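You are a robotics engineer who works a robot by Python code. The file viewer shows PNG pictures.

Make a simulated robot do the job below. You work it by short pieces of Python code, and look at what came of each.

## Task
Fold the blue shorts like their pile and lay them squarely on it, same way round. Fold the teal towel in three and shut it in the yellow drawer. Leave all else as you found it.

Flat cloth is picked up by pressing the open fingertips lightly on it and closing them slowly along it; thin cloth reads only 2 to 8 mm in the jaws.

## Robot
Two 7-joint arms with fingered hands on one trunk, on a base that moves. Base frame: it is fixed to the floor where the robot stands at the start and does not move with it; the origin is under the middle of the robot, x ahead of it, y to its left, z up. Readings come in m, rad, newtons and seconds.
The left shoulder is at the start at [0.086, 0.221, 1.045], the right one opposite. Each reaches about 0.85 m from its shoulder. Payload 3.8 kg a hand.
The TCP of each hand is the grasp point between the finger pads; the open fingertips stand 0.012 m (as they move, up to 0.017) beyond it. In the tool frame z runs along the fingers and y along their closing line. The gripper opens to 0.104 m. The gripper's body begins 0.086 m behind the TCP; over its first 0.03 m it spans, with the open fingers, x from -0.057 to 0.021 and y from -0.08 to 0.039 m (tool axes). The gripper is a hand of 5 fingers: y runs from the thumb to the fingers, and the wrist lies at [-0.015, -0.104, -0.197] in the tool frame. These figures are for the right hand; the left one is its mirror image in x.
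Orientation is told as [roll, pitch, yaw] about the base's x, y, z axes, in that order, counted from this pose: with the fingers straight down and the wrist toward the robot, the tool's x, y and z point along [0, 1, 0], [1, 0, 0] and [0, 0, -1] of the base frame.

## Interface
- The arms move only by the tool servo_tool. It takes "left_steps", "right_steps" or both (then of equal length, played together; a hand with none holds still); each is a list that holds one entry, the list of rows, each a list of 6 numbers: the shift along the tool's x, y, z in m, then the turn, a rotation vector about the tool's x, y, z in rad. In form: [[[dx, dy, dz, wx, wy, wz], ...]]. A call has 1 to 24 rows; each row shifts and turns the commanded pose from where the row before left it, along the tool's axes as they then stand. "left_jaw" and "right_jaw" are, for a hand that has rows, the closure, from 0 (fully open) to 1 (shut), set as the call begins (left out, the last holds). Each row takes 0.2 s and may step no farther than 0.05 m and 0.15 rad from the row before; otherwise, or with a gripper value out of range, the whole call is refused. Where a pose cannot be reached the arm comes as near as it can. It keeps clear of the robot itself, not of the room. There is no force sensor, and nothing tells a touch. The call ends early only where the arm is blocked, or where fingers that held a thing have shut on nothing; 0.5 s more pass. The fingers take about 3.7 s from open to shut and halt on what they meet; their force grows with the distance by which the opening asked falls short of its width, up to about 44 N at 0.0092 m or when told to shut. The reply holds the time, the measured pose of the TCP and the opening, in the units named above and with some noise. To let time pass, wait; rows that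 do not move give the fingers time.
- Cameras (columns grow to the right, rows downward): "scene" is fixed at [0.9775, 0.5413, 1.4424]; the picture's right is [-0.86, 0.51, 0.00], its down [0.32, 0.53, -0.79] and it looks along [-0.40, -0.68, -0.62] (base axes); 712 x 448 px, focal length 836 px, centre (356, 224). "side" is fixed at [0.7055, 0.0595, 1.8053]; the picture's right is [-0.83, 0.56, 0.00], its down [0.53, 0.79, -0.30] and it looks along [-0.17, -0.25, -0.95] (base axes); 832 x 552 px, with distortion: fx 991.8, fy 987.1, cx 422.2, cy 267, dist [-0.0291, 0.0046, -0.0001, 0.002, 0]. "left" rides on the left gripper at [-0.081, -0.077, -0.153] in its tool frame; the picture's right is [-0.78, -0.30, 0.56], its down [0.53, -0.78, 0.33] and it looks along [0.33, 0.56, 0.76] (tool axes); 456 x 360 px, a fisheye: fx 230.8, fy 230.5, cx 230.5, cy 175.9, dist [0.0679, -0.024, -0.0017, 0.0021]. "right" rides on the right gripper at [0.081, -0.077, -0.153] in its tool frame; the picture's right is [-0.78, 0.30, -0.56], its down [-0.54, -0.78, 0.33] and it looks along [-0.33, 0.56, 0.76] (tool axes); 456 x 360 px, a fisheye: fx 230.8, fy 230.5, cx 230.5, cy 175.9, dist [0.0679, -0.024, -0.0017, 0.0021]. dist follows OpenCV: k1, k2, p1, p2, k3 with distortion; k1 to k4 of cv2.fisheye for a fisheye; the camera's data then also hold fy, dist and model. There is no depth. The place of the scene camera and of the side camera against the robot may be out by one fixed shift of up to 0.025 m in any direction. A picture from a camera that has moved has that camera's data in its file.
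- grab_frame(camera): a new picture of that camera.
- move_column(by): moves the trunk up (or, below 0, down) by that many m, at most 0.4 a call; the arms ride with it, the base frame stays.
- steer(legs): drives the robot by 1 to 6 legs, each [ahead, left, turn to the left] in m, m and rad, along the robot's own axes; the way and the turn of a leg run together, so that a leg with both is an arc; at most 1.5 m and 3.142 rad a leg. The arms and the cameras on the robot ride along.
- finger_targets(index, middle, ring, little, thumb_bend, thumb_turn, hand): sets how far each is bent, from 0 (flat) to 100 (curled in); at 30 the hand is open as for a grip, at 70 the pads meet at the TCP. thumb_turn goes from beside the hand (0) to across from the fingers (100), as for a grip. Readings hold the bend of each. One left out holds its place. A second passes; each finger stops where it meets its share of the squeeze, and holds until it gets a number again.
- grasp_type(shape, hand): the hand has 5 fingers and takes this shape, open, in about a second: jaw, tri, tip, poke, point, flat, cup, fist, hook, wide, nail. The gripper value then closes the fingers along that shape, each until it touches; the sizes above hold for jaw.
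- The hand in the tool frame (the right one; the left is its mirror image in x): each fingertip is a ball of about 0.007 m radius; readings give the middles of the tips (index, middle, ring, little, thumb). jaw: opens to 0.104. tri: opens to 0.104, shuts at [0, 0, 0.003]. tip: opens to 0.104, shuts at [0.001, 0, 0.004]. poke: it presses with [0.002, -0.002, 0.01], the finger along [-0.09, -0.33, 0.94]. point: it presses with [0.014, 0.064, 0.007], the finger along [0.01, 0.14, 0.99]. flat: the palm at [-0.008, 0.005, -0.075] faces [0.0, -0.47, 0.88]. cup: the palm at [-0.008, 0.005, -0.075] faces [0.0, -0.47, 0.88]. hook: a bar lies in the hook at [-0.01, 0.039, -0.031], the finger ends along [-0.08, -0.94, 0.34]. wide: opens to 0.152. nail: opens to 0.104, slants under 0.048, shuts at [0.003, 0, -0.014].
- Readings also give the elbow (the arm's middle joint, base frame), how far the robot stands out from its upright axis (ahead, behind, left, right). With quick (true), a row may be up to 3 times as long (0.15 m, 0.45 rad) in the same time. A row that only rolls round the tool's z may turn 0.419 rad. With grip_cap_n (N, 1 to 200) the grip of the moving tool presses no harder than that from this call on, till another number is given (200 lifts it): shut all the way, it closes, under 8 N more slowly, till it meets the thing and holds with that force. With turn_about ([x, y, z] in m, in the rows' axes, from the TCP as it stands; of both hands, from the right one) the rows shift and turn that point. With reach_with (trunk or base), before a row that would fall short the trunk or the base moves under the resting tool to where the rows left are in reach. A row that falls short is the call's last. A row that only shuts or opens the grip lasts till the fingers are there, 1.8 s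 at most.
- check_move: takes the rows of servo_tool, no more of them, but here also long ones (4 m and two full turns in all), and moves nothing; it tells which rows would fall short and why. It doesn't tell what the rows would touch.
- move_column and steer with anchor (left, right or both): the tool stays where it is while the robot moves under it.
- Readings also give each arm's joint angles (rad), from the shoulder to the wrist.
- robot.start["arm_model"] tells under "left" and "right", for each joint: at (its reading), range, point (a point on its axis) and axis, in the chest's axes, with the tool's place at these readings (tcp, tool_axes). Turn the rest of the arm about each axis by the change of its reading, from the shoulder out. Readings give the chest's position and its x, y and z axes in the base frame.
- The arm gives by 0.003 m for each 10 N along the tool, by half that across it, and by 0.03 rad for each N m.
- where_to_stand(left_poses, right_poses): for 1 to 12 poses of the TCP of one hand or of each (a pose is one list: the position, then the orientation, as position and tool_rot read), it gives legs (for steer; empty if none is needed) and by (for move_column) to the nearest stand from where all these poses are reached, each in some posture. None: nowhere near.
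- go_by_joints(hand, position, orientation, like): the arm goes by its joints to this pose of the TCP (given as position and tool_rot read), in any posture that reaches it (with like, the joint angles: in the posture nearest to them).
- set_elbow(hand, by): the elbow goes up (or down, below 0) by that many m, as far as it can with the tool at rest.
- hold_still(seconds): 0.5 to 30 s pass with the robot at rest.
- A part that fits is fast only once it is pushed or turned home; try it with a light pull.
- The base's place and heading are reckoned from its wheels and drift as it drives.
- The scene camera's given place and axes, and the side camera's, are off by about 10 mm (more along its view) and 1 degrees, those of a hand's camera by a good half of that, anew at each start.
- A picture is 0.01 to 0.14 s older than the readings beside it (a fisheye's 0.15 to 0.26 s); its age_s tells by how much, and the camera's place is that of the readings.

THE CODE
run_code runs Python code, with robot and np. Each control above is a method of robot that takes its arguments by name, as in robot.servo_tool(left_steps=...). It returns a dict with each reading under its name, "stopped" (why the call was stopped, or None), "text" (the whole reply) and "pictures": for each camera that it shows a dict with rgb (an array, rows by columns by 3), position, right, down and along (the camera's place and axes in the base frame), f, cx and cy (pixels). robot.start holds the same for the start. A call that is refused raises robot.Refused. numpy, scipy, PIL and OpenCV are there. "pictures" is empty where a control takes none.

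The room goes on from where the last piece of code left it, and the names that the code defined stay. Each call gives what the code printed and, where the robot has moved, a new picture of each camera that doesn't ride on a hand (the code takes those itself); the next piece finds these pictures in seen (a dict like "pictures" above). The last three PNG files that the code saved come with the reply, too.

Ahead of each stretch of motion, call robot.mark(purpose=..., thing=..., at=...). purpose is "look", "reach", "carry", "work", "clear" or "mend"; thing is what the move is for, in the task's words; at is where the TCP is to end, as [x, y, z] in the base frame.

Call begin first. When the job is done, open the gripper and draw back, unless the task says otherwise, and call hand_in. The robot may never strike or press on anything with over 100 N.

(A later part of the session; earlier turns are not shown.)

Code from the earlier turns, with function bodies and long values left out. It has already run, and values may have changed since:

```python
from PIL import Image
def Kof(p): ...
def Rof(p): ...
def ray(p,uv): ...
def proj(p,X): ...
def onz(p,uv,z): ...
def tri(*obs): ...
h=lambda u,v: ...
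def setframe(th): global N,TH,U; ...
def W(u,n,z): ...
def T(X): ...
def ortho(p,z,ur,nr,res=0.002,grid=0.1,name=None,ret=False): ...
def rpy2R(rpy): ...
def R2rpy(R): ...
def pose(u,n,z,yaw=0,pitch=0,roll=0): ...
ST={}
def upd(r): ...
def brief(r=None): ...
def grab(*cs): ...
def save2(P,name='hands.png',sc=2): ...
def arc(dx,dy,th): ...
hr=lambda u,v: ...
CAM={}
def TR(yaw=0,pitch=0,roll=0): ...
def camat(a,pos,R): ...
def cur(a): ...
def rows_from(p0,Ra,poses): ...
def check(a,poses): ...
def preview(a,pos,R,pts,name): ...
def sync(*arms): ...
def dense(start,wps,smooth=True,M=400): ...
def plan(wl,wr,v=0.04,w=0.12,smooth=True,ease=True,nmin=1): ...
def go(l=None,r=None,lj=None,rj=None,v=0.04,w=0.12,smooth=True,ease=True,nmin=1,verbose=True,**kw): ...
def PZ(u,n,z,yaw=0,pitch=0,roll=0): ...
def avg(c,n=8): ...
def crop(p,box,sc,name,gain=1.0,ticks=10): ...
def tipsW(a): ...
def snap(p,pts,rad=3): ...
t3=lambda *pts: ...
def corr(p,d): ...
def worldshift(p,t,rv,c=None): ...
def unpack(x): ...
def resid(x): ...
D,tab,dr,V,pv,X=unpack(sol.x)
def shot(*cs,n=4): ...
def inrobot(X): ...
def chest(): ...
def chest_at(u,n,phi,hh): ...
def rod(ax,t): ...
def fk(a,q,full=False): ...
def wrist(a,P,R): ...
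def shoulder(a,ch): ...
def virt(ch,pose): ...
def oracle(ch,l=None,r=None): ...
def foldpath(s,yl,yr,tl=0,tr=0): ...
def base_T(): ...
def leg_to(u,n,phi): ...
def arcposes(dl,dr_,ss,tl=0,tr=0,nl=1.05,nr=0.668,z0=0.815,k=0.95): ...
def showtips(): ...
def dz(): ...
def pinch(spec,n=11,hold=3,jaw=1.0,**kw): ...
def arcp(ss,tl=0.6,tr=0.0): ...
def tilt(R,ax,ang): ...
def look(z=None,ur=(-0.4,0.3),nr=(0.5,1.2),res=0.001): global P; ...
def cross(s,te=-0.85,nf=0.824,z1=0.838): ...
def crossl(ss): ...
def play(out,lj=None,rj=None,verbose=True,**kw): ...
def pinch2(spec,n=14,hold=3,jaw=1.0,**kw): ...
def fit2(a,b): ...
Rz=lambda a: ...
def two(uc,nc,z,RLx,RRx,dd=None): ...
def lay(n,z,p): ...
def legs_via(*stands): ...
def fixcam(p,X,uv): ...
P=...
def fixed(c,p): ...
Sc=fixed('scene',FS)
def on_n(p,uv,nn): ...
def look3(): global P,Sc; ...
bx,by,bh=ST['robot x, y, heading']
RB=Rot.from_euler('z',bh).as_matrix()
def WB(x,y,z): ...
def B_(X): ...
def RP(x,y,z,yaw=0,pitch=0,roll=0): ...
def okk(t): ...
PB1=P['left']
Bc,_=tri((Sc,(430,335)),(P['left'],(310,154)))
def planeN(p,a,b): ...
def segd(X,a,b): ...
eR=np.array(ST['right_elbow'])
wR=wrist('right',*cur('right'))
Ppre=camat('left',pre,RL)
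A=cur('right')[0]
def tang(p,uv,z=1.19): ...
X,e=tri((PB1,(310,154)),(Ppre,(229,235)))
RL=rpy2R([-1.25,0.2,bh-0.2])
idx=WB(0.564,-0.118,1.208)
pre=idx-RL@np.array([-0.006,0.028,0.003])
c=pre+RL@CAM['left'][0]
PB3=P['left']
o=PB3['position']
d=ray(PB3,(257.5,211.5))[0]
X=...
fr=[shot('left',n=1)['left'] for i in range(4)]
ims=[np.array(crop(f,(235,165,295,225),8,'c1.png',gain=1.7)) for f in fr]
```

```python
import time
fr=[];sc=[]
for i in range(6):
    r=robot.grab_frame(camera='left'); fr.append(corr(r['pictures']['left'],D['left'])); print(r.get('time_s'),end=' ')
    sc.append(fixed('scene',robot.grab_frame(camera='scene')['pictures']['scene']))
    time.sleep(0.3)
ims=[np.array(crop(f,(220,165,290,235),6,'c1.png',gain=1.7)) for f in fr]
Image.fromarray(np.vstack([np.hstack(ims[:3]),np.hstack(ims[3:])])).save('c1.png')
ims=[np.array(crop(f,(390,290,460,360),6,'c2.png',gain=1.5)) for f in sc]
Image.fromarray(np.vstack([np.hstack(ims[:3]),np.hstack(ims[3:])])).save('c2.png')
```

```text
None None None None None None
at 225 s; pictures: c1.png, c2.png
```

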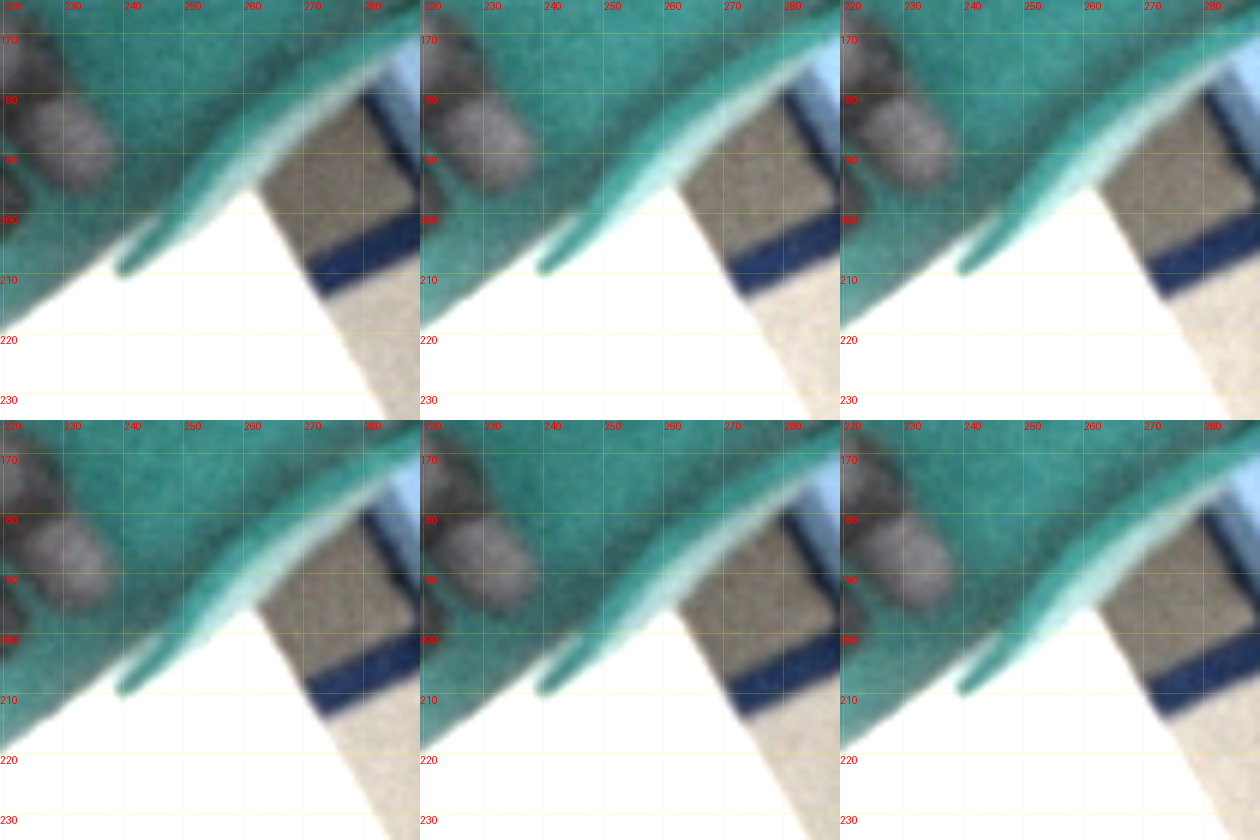

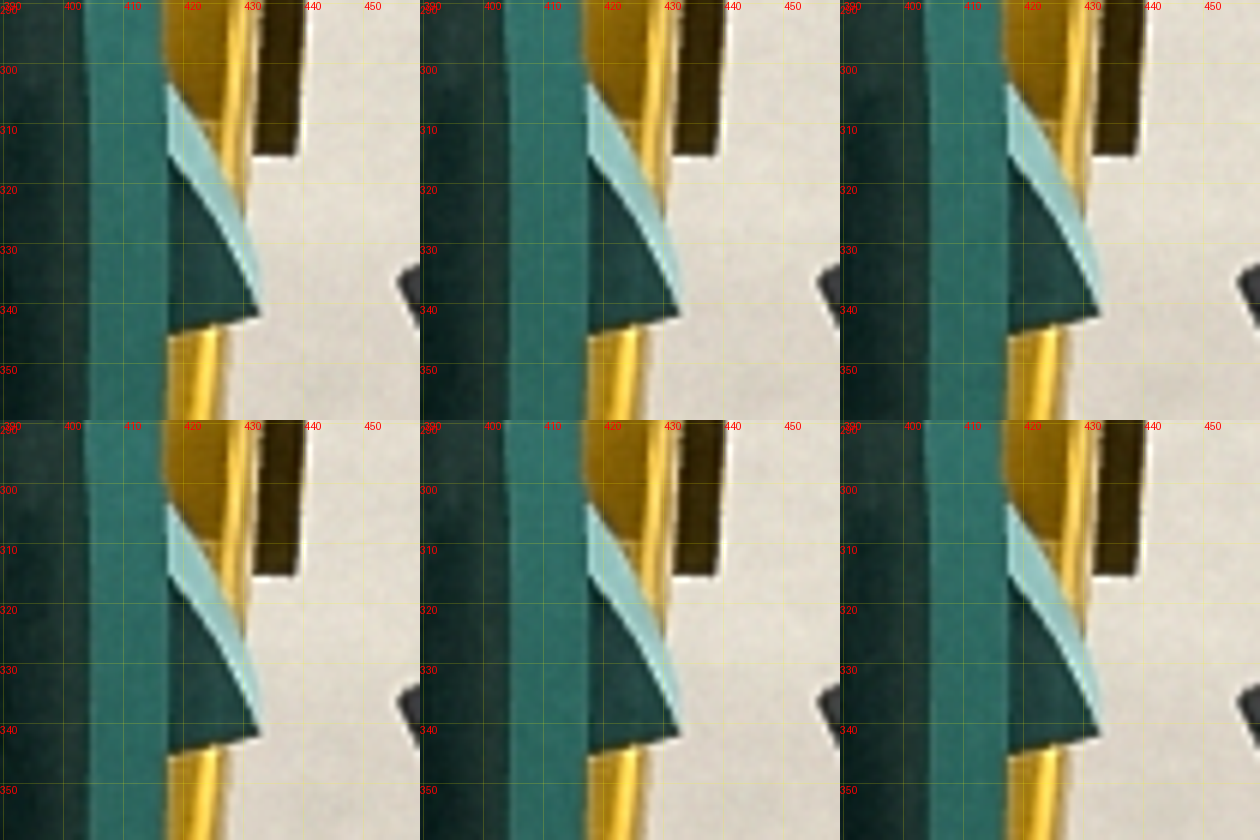

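```python
fr=[];sc=[]
for i in range(6):
    upd(robot.hold_still(seconds=0.5)); print(ST['time_s'],end=' ')
    r=robot.grab_frame(camera='left'); fr.append(corr(r['pictures']['left'],D['left']))
    sc.append(fixed('scene',robot.grab_frame(camera='scene')['pictures']['scene']))
ims=[np.array(crop(f,(220,165,290,235),6,'c1.png',gain=1.7)) for f in fr]
Image.fromarray(np.vstack([np.hstack(ims[:3]),np.hstack(ims[3:])])).save('c1.png')
ims=[np.array(crop(f,(390,290,460,360),6,'c2.png',gain=1.5)) for f in sc]
Image.fromarray(np.vstack([np.hstack(ims[:3]),np.hstack(ims[3:])])).save('c2.png')
```

```text
225.4 226.6 227.1 228.2 229.0 230.2
at 230 s; pictures: scene, side, c1.png, c2.png
```

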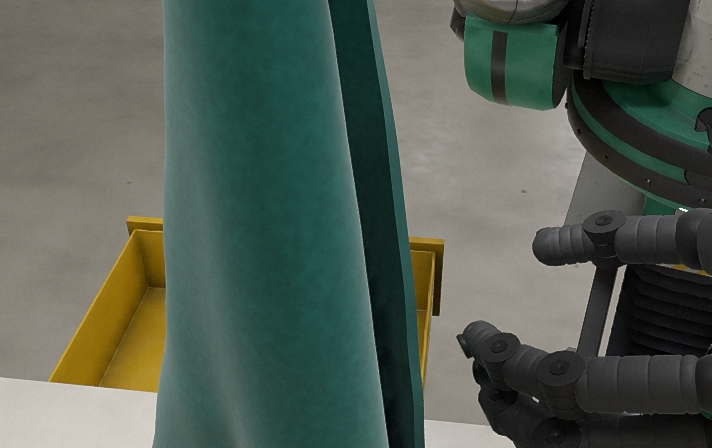

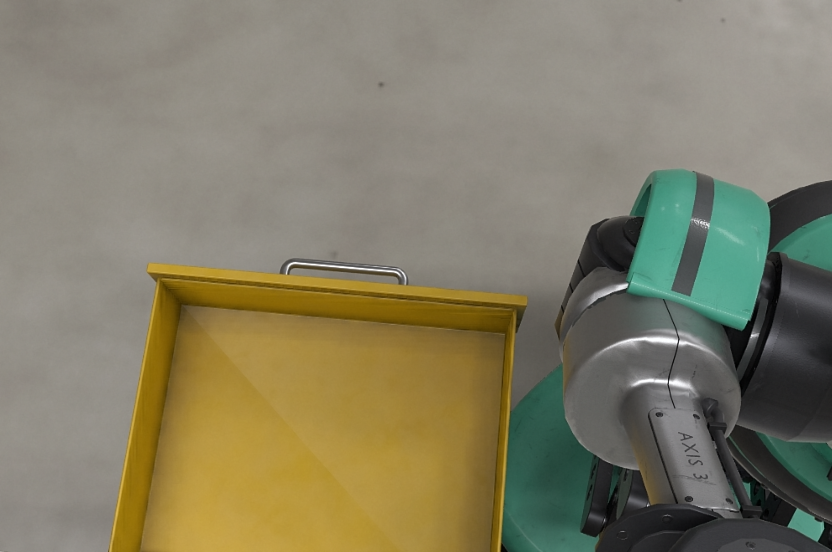

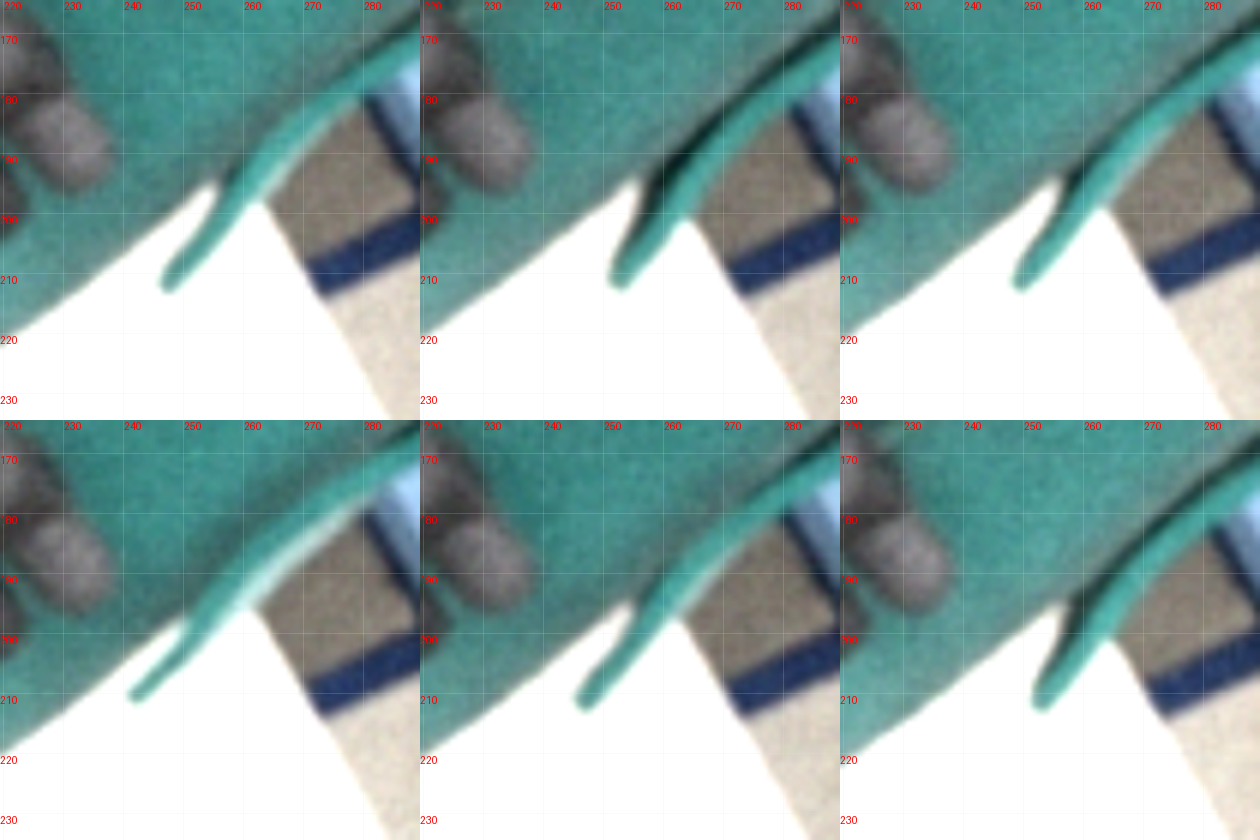

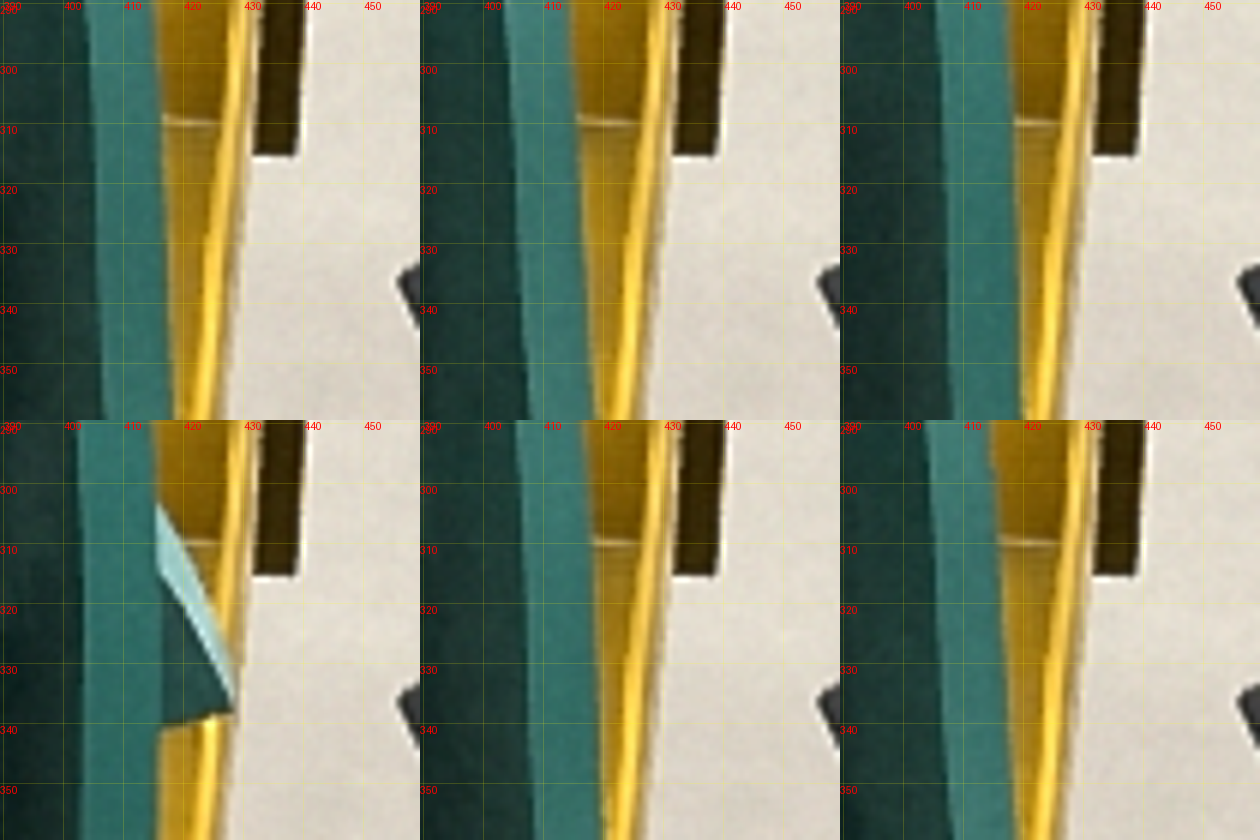

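```python
print(okk(oracle(None,r=[RP(0.645,-0.16,1.37,-0.92,-0.78)])))
for x,y in[(0.43,-0.17),(0.43,-0.22),(0.46,-0.17),(0.46,-0.22),(0.46,-0.27)]:
    for yaw in(-0.92,-0.7):
        Rw=[RP(0.645,-0.16,1.37,-0.92,-0.78),RP(x,y,1.19,yaw,-0.78)]
        Lw=[RP(0.48,-0.02,1.12,0,0.1,-1.15),RP(x-0.02,y+0.14,0.98,0.1,0.1,-1.05)]
        print(x,y,yaw,okk(oracle(None,l=Lw,r=Rw)))
```

```text
OK
0.43 -0.17 -0.92 OK
0.43 -0.17 -0.7 OK
0.43 -0.22 -0.92 OK
0.43 -0.22 -0.7 OK
0.46 -0.17 -0.92 OK
0.46 -0.17 -0.7 OK
0.46 -0.22 -0.92 OK
0.46 -0.22 -0.7 OK
0.46 -0.27 -0.92 OK
0.46 -0.27 -0.7 OK
at 230 s; pictures: scene, side
```

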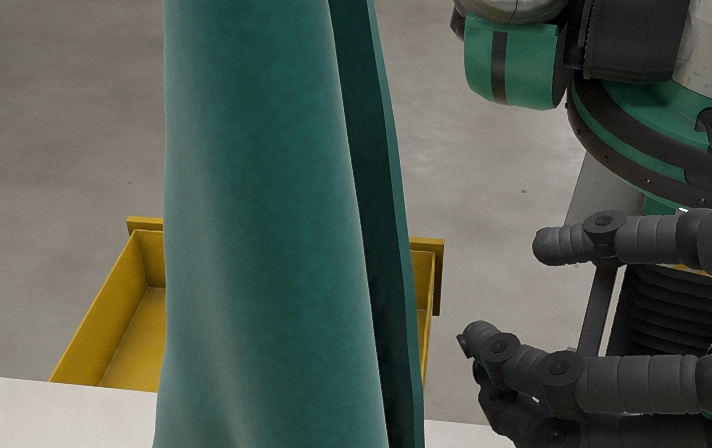

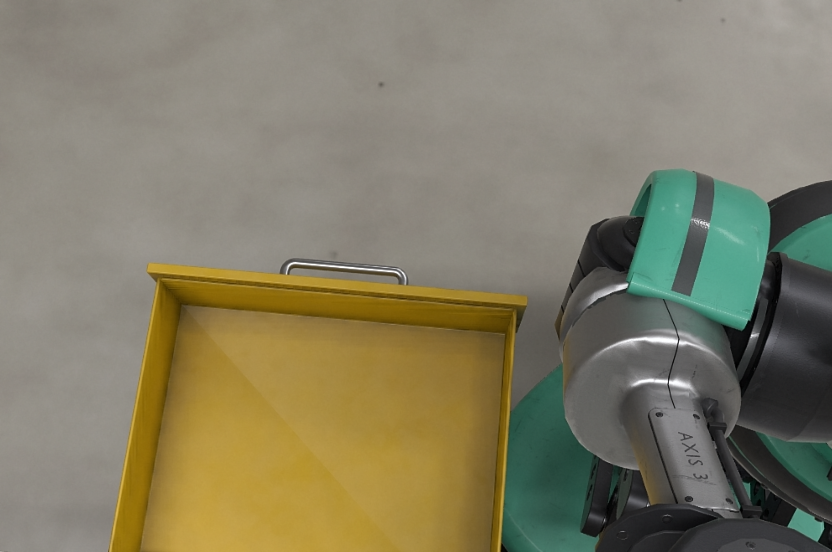

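```python
o=PB1['position']
for nm,uv in[('C',h(442,433)),('Dfold',h(512,476)),('D',h(462,392))]:
    d=ray(PB1,uv)[0]
    print(nm,[B_(o+d*t).round(3).tolist() for t in(0.45,0.5,0.55,0.6)])
crop(PB1,(200,150,300,250),9,'c1.png',gain=1.7)
```

```text
C [[0.566, -0.108, 0.973], [0.593, -0.126, 0.935], [0.621, -0.143, 0.897], [0.648, -0.161, 0.859]]
Dfold [[0.527, -0.176, 0.986], [0.55, -0.201, 0.949], [0.573, -0.226, 0.912], [0.596, -0.251, 0.876]]
D [[0.598, -0.116, 1.003], [0.629, -0.134, 0.968], [0.66, -0.153, 0.934], [0.691, -0.171, 0.899]]
at 230 s; pictures: c1.png
```

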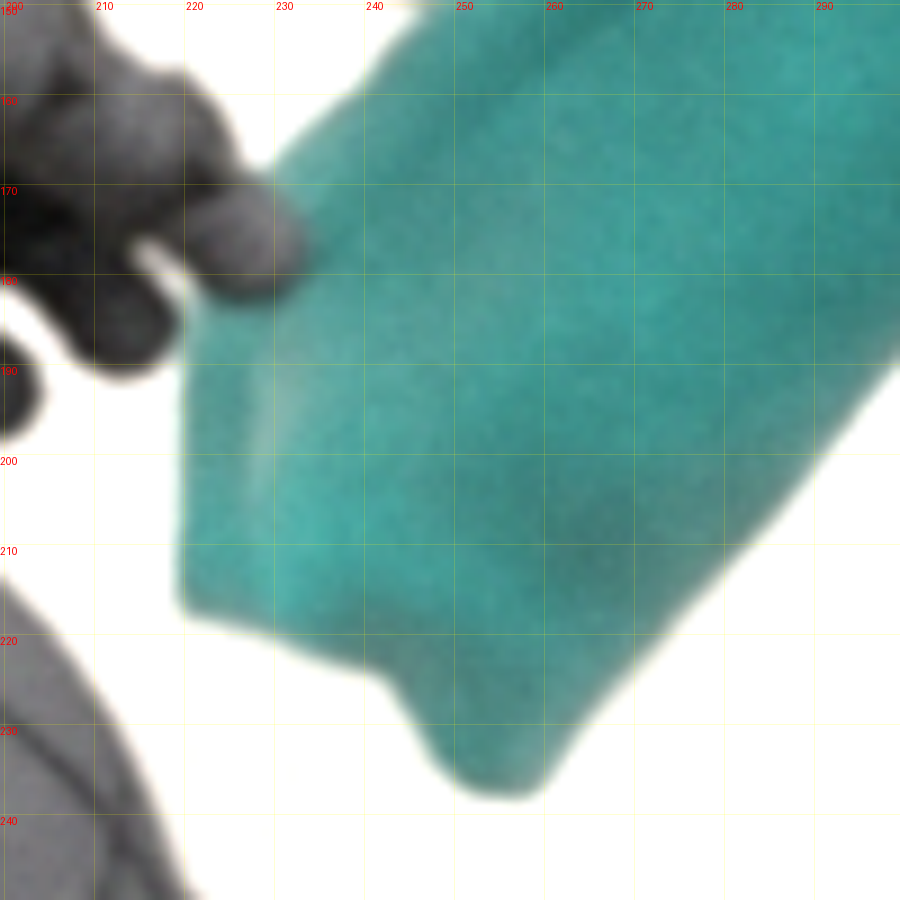

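```python
Rw=[RP(0.645,-0.16,1.36,-0.92,-0.78),RP(0.56,-0.175,1.255,-0.92,-0.78),RP(0.455,-0.185,1.195,-0.92,-0.78)]
Lw=[RP(0.50,-0.03,1.11,-0.1,0.15,-1.2),RP(0.46,-0.025,1.02,0.0,0.1,-1.1),RP(0.42,-0.04,0.975,0.05,0.1,-1.05)]
print(okk(oracle(None,l=Lw,r=Rw)))
robot.mark(purpose='mend',thing='teal towel, steady it on the table for the second corner',at=[float(v) for v in Rw[-1][0]])
go(l=Lw,r=Rw,v=0.022,w=0.08)
look3()
crop(P['left'],(170,80,370,280),5,'c1.png',gain=1.7)
```

```text
OK
t 234.4 stopped None base [0.306, 0.1253, 0.628] baseT [0.1565 0.2913] chest [0.1605 0.3069 1.1385]
  left [0.302  0.6875 0.9751] rpy [-1.059   0.099  -0.2078] w 0.04 elbow [-0.2036  0.5836  0.9691] q [0.77, 0.833, -0.867, 2.396, 0.621, -0.904, 1.817]
  right [0.4518 0.6837 1.1951] rpy [-0.004  -0.784  -1.1748] w 0.0 elbow [0.5022 0.3982 1.378 ] q [2.857, 0.387, -2.159, 2.154, 1.325, -2.011, 2.136]
  err left [ 0.0013 -0.0002  0.0001] [-0.0064 -0.0064 -0.0031]
  err right [ 0.0019 -0.0015  0.0001] [-0.0039 -0.003  -0.0038]
at 236 s; pictures: scene, side, hands.png, c1.png
```

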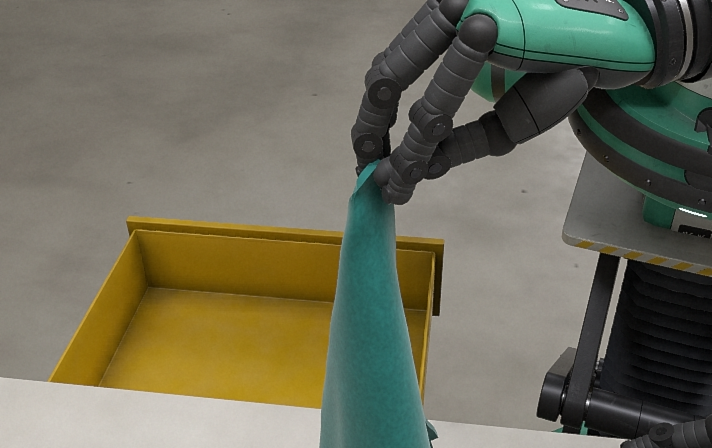

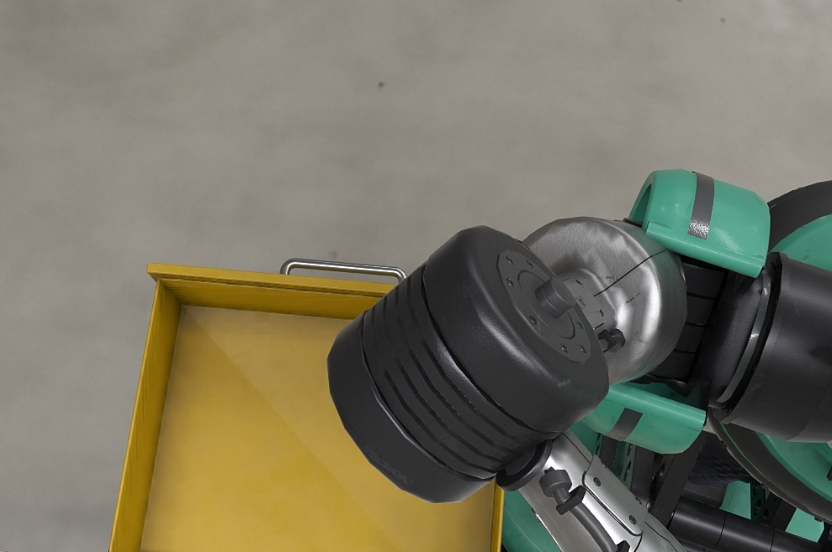

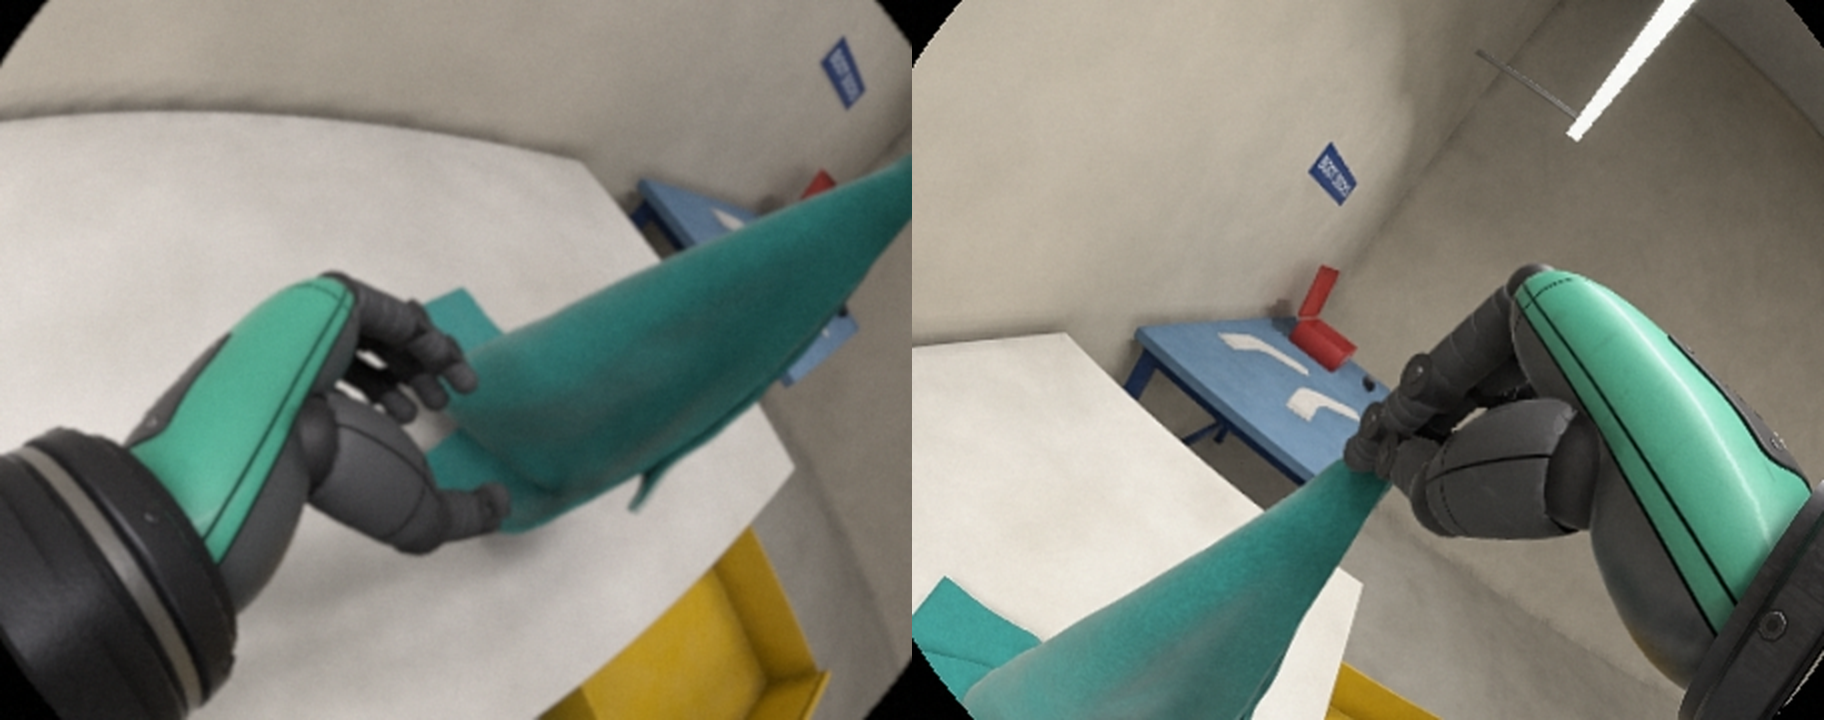

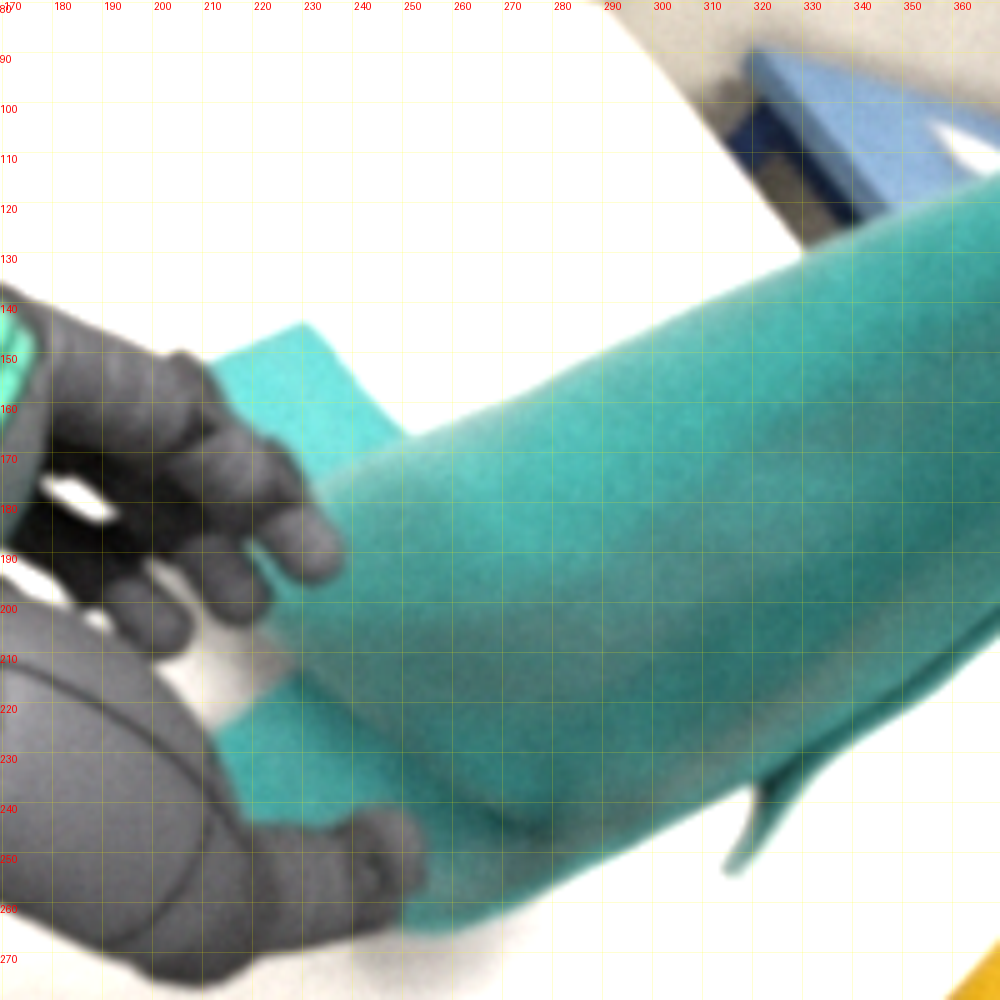

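```python
look3(); A=cur('right')[0]
crop(Sc,(400,390,460,448),14,'c2.png',gain=1.5,ticks=5)
crop(P['left'],(280,200,370,270),11,'c1.png',gain=1.5)
X,e=tri((Sc,(437,437)),(P['left'],(316,254))); print(B_(X),e,np.linalg.norm(X-A))
o=P['left']['position']; print('cam',B_(o)); d=ray(P['left'],(316,254))[0]
for t in np.arange(0.26,0.36,0.01):
    X=o+d*t; print(round(t,3),B_(X),round(np.linalg.norm(X-A),4),proj(Sc,X).round())
crop(Sc,(330,100,470,240),6,'c3.png',gain=1.5,ticks=20)
```

```text
[ 0.3898 -0.1787  0.9206] [0.0061, 0.0061] 0.2820423549752768
cam [0.353  0.0554 1.1317]
0.26 [ 0.3802 -0.1392  0.9615] 0.2496 [[493. 399.]]
0.27 [ 0.3813 -0.1467  0.955 ] 0.2541 [[482. 403.]]
0.28 [ 0.3823 -0.1542  0.9485] 0.259 [[471. 407.]]
0.29 [ 0.3834 -0.1617  0.9419] 0.2641 [[460. 411.]]
0.3 [ 0.3844 -0.1692  0.9354] 0.2695 [[449. 415.]]
0.31 [ 0.3855 -0.1767  0.9288] 0.2752 [[439. 419.]]
0.32 [ 0.3865 -0.1842  0.9223] 0.2811 [[429. 422.]]
0.33 [ 0.3876 -0.1916  0.9157] 0.2872 [[419. 426.]]
0.34 [ 0.3886 -0.1991  0.9092] 0.2935 [[409. 430.]]
0.35 [ 0.3897 -0.2066  0.9026] 0.3001 [[399. 433.]]
at 236 s; pictures: c2.png, c1.png, c3.png
```

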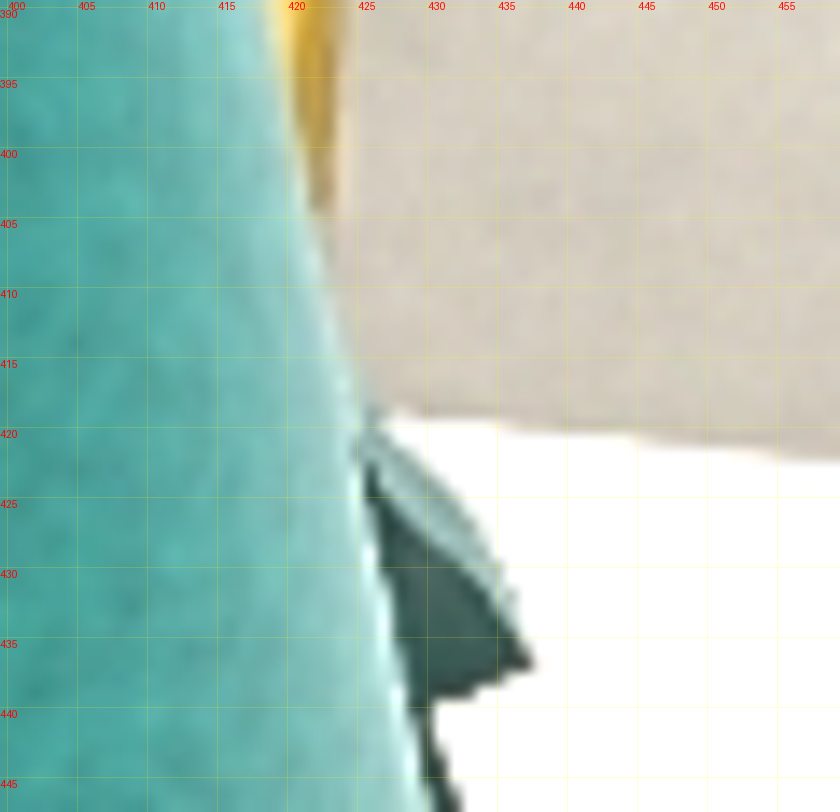

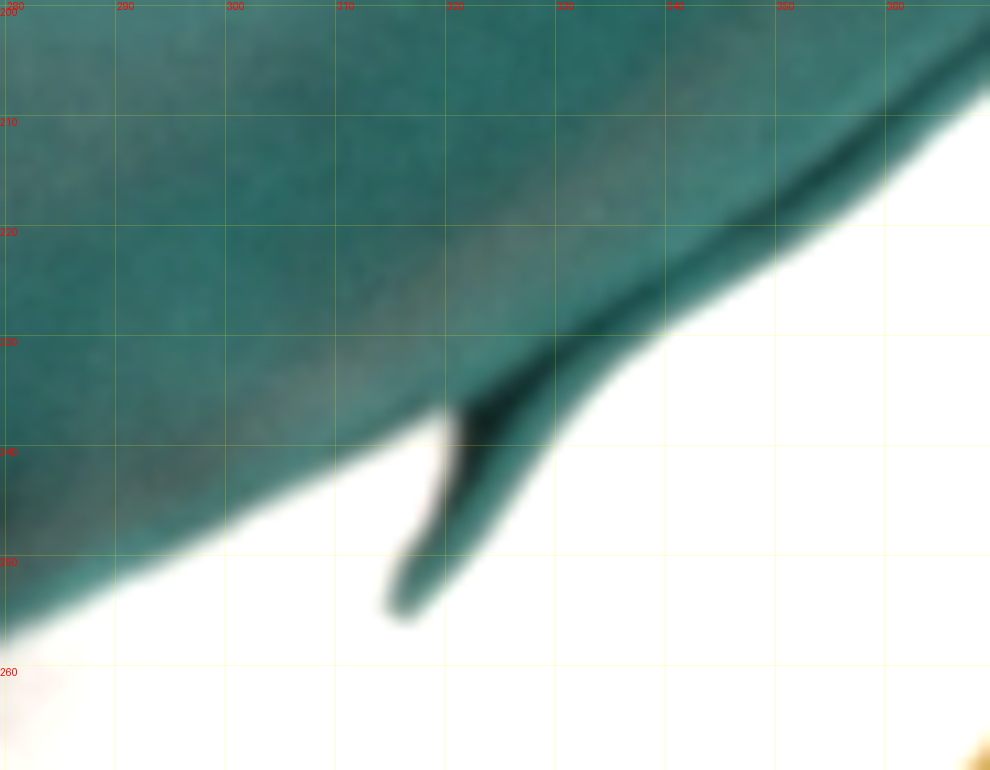

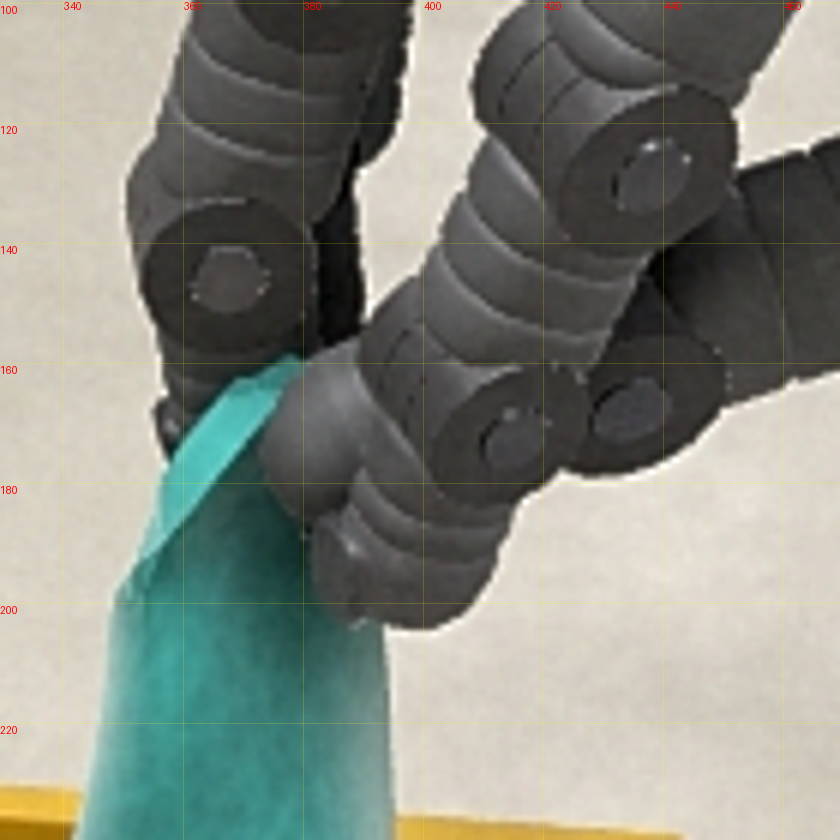

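```python
PB4=P['left']; Sc4=Sc
for nm,uv in[('Dsil',(320,236)),('Dsil2',(300,247)),('Dsil up',(345,221))]:
    d=ray(PB4,uv)[0]; print(nm,[B_(o+d*t).round(3).tolist() for t in(0.29,0.31,0.33,0.35)])
for nm,uv in[('Be1',(322,245)),('Be2',(328,237)),('Be3',(336,230))]:
    d=ray(PB4,uv)[0]; print(nm,[B_(o+d*t).round(3).tolist() for t in(0.30,0.31,0.32)])
RL=rpy2R([-1.1,0.12,bh+0.05])
idx=WB(0.396,-0.143,0.952); pre=idx-RL@np.array([-0.006,0.028,0.003]); print(B_(pre))
eR=np.array(ST['right_elbow']); wR=wrist('right',*cur('right'))
c=pre+RL@CAM['left'][0]; print('cam',B_(c),'wrist',B_(wrist('left',pre,RL)),segd(c,eR,wR),np.linalg.norm(c-P['right']['position']))
print(okk(oracle(None,l=[(pre,RL),(pre+0.07*RL[:,2],RL)])))
```

```text
Dsil [[0.402, -0.167, 0.952], [0.405, -0.182, 0.94], [0.409, -0.198, 0.928], [0.412, -0.213, 0.915]]
Dsil2 [[0.398, -0.15, 0.932], [0.401, -0.164, 0.918], [0.404, -0.178, 0.904], [0.407, -0.192, 0.89]]
Dsil up [[0.407, -0.186, 0.981], [0.411, -0.203, 0.971], [0.415, -0.22, 0.96], [0.419, -0.236, 0.95]]
Be1 [[0.392, -0.175, 0.944], [0.394, -0.183, 0.938], [0.395, -0.191, 0.932]]
Be2 [[0.399, -0.181, 0.953], [0.4, -0.189, 0.947], [0.402, -0.197, 0.941]]
Be3 [[0.403, -0.188, 0.963], [0.405, -0.196, 0.958], [0.407, -0.204, 0.952]]
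[ 0.3675 -0.139   0.9514]
cam [ 0.3029 -0.0434  1.1014] wrist [0.2643 0.0384 1.0393] 0.16106226369924748 0.19701451095422487
OK
at 236 s; pictures: scene, side
```

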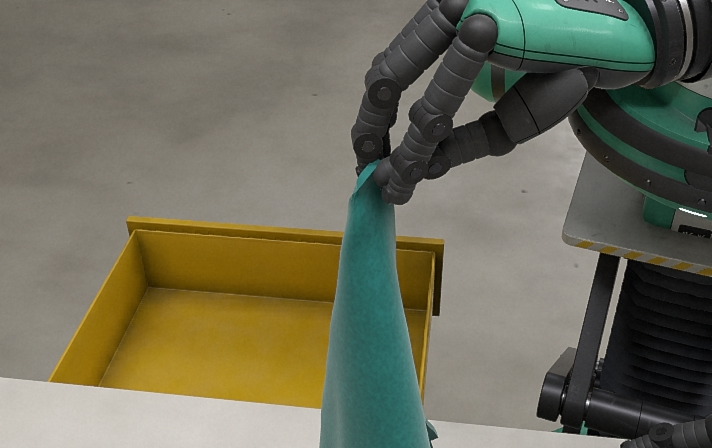

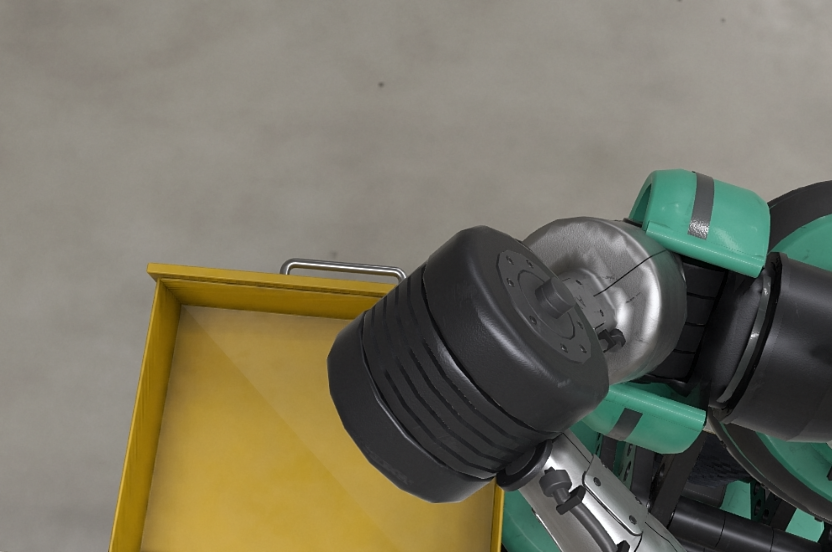

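```python
robot.mark(purpose='reach',thing='teal towel, second corner',at=[float(v) for v in pre+0.055*RL[:,2]])
go(l=[(pre,RL)],v=0.025,w=0.08)
look3()
print([B_(t).round(3).tolist() for t in tipsW('left')])
crop(P['left'],(190,150,320,280),8,'c1.png',gain=1.7)
crop(Sc,(400,370,560,448),7,'c2.png',gain=1.5)
```

```text
t 237.4 stopped None base [0.306, 0.1253, 0.628] baseT [0.1565 0.2913] chest [0.1603 0.307  1.1388]
  left [0.3845 0.6116 0.9516] rpy [-1.098   0.115  -0.2028] w 0.04 elbow [-0.1135  0.5736  0.9068] q [0.695, 0.478, -1.087, 2.36, 0.195, -1.087, 1.963]
  right [0.4516 0.6842 1.195 ] rpy [-0.007  -0.782  -1.1728] w 0.0 elbow [0.5032 0.3989 1.3782] q [2.854, 0.387, -2.159, 2.15, 1.326, -2.011, 2.135]
  err left [ 0.0011 -0.0005  0.0002] [ 0.0047 -0.0026  0.0008]
[[0.396, -0.145, 0.952], [0.394, -0.138, 0.937], [0.392, -0.127, 0.924], [0.392, -0.108, 0.915], [0.338, -0.144, 0.954]]
at 238 s; pictures: scene, side, hands.png, c1.png, c2.png
```

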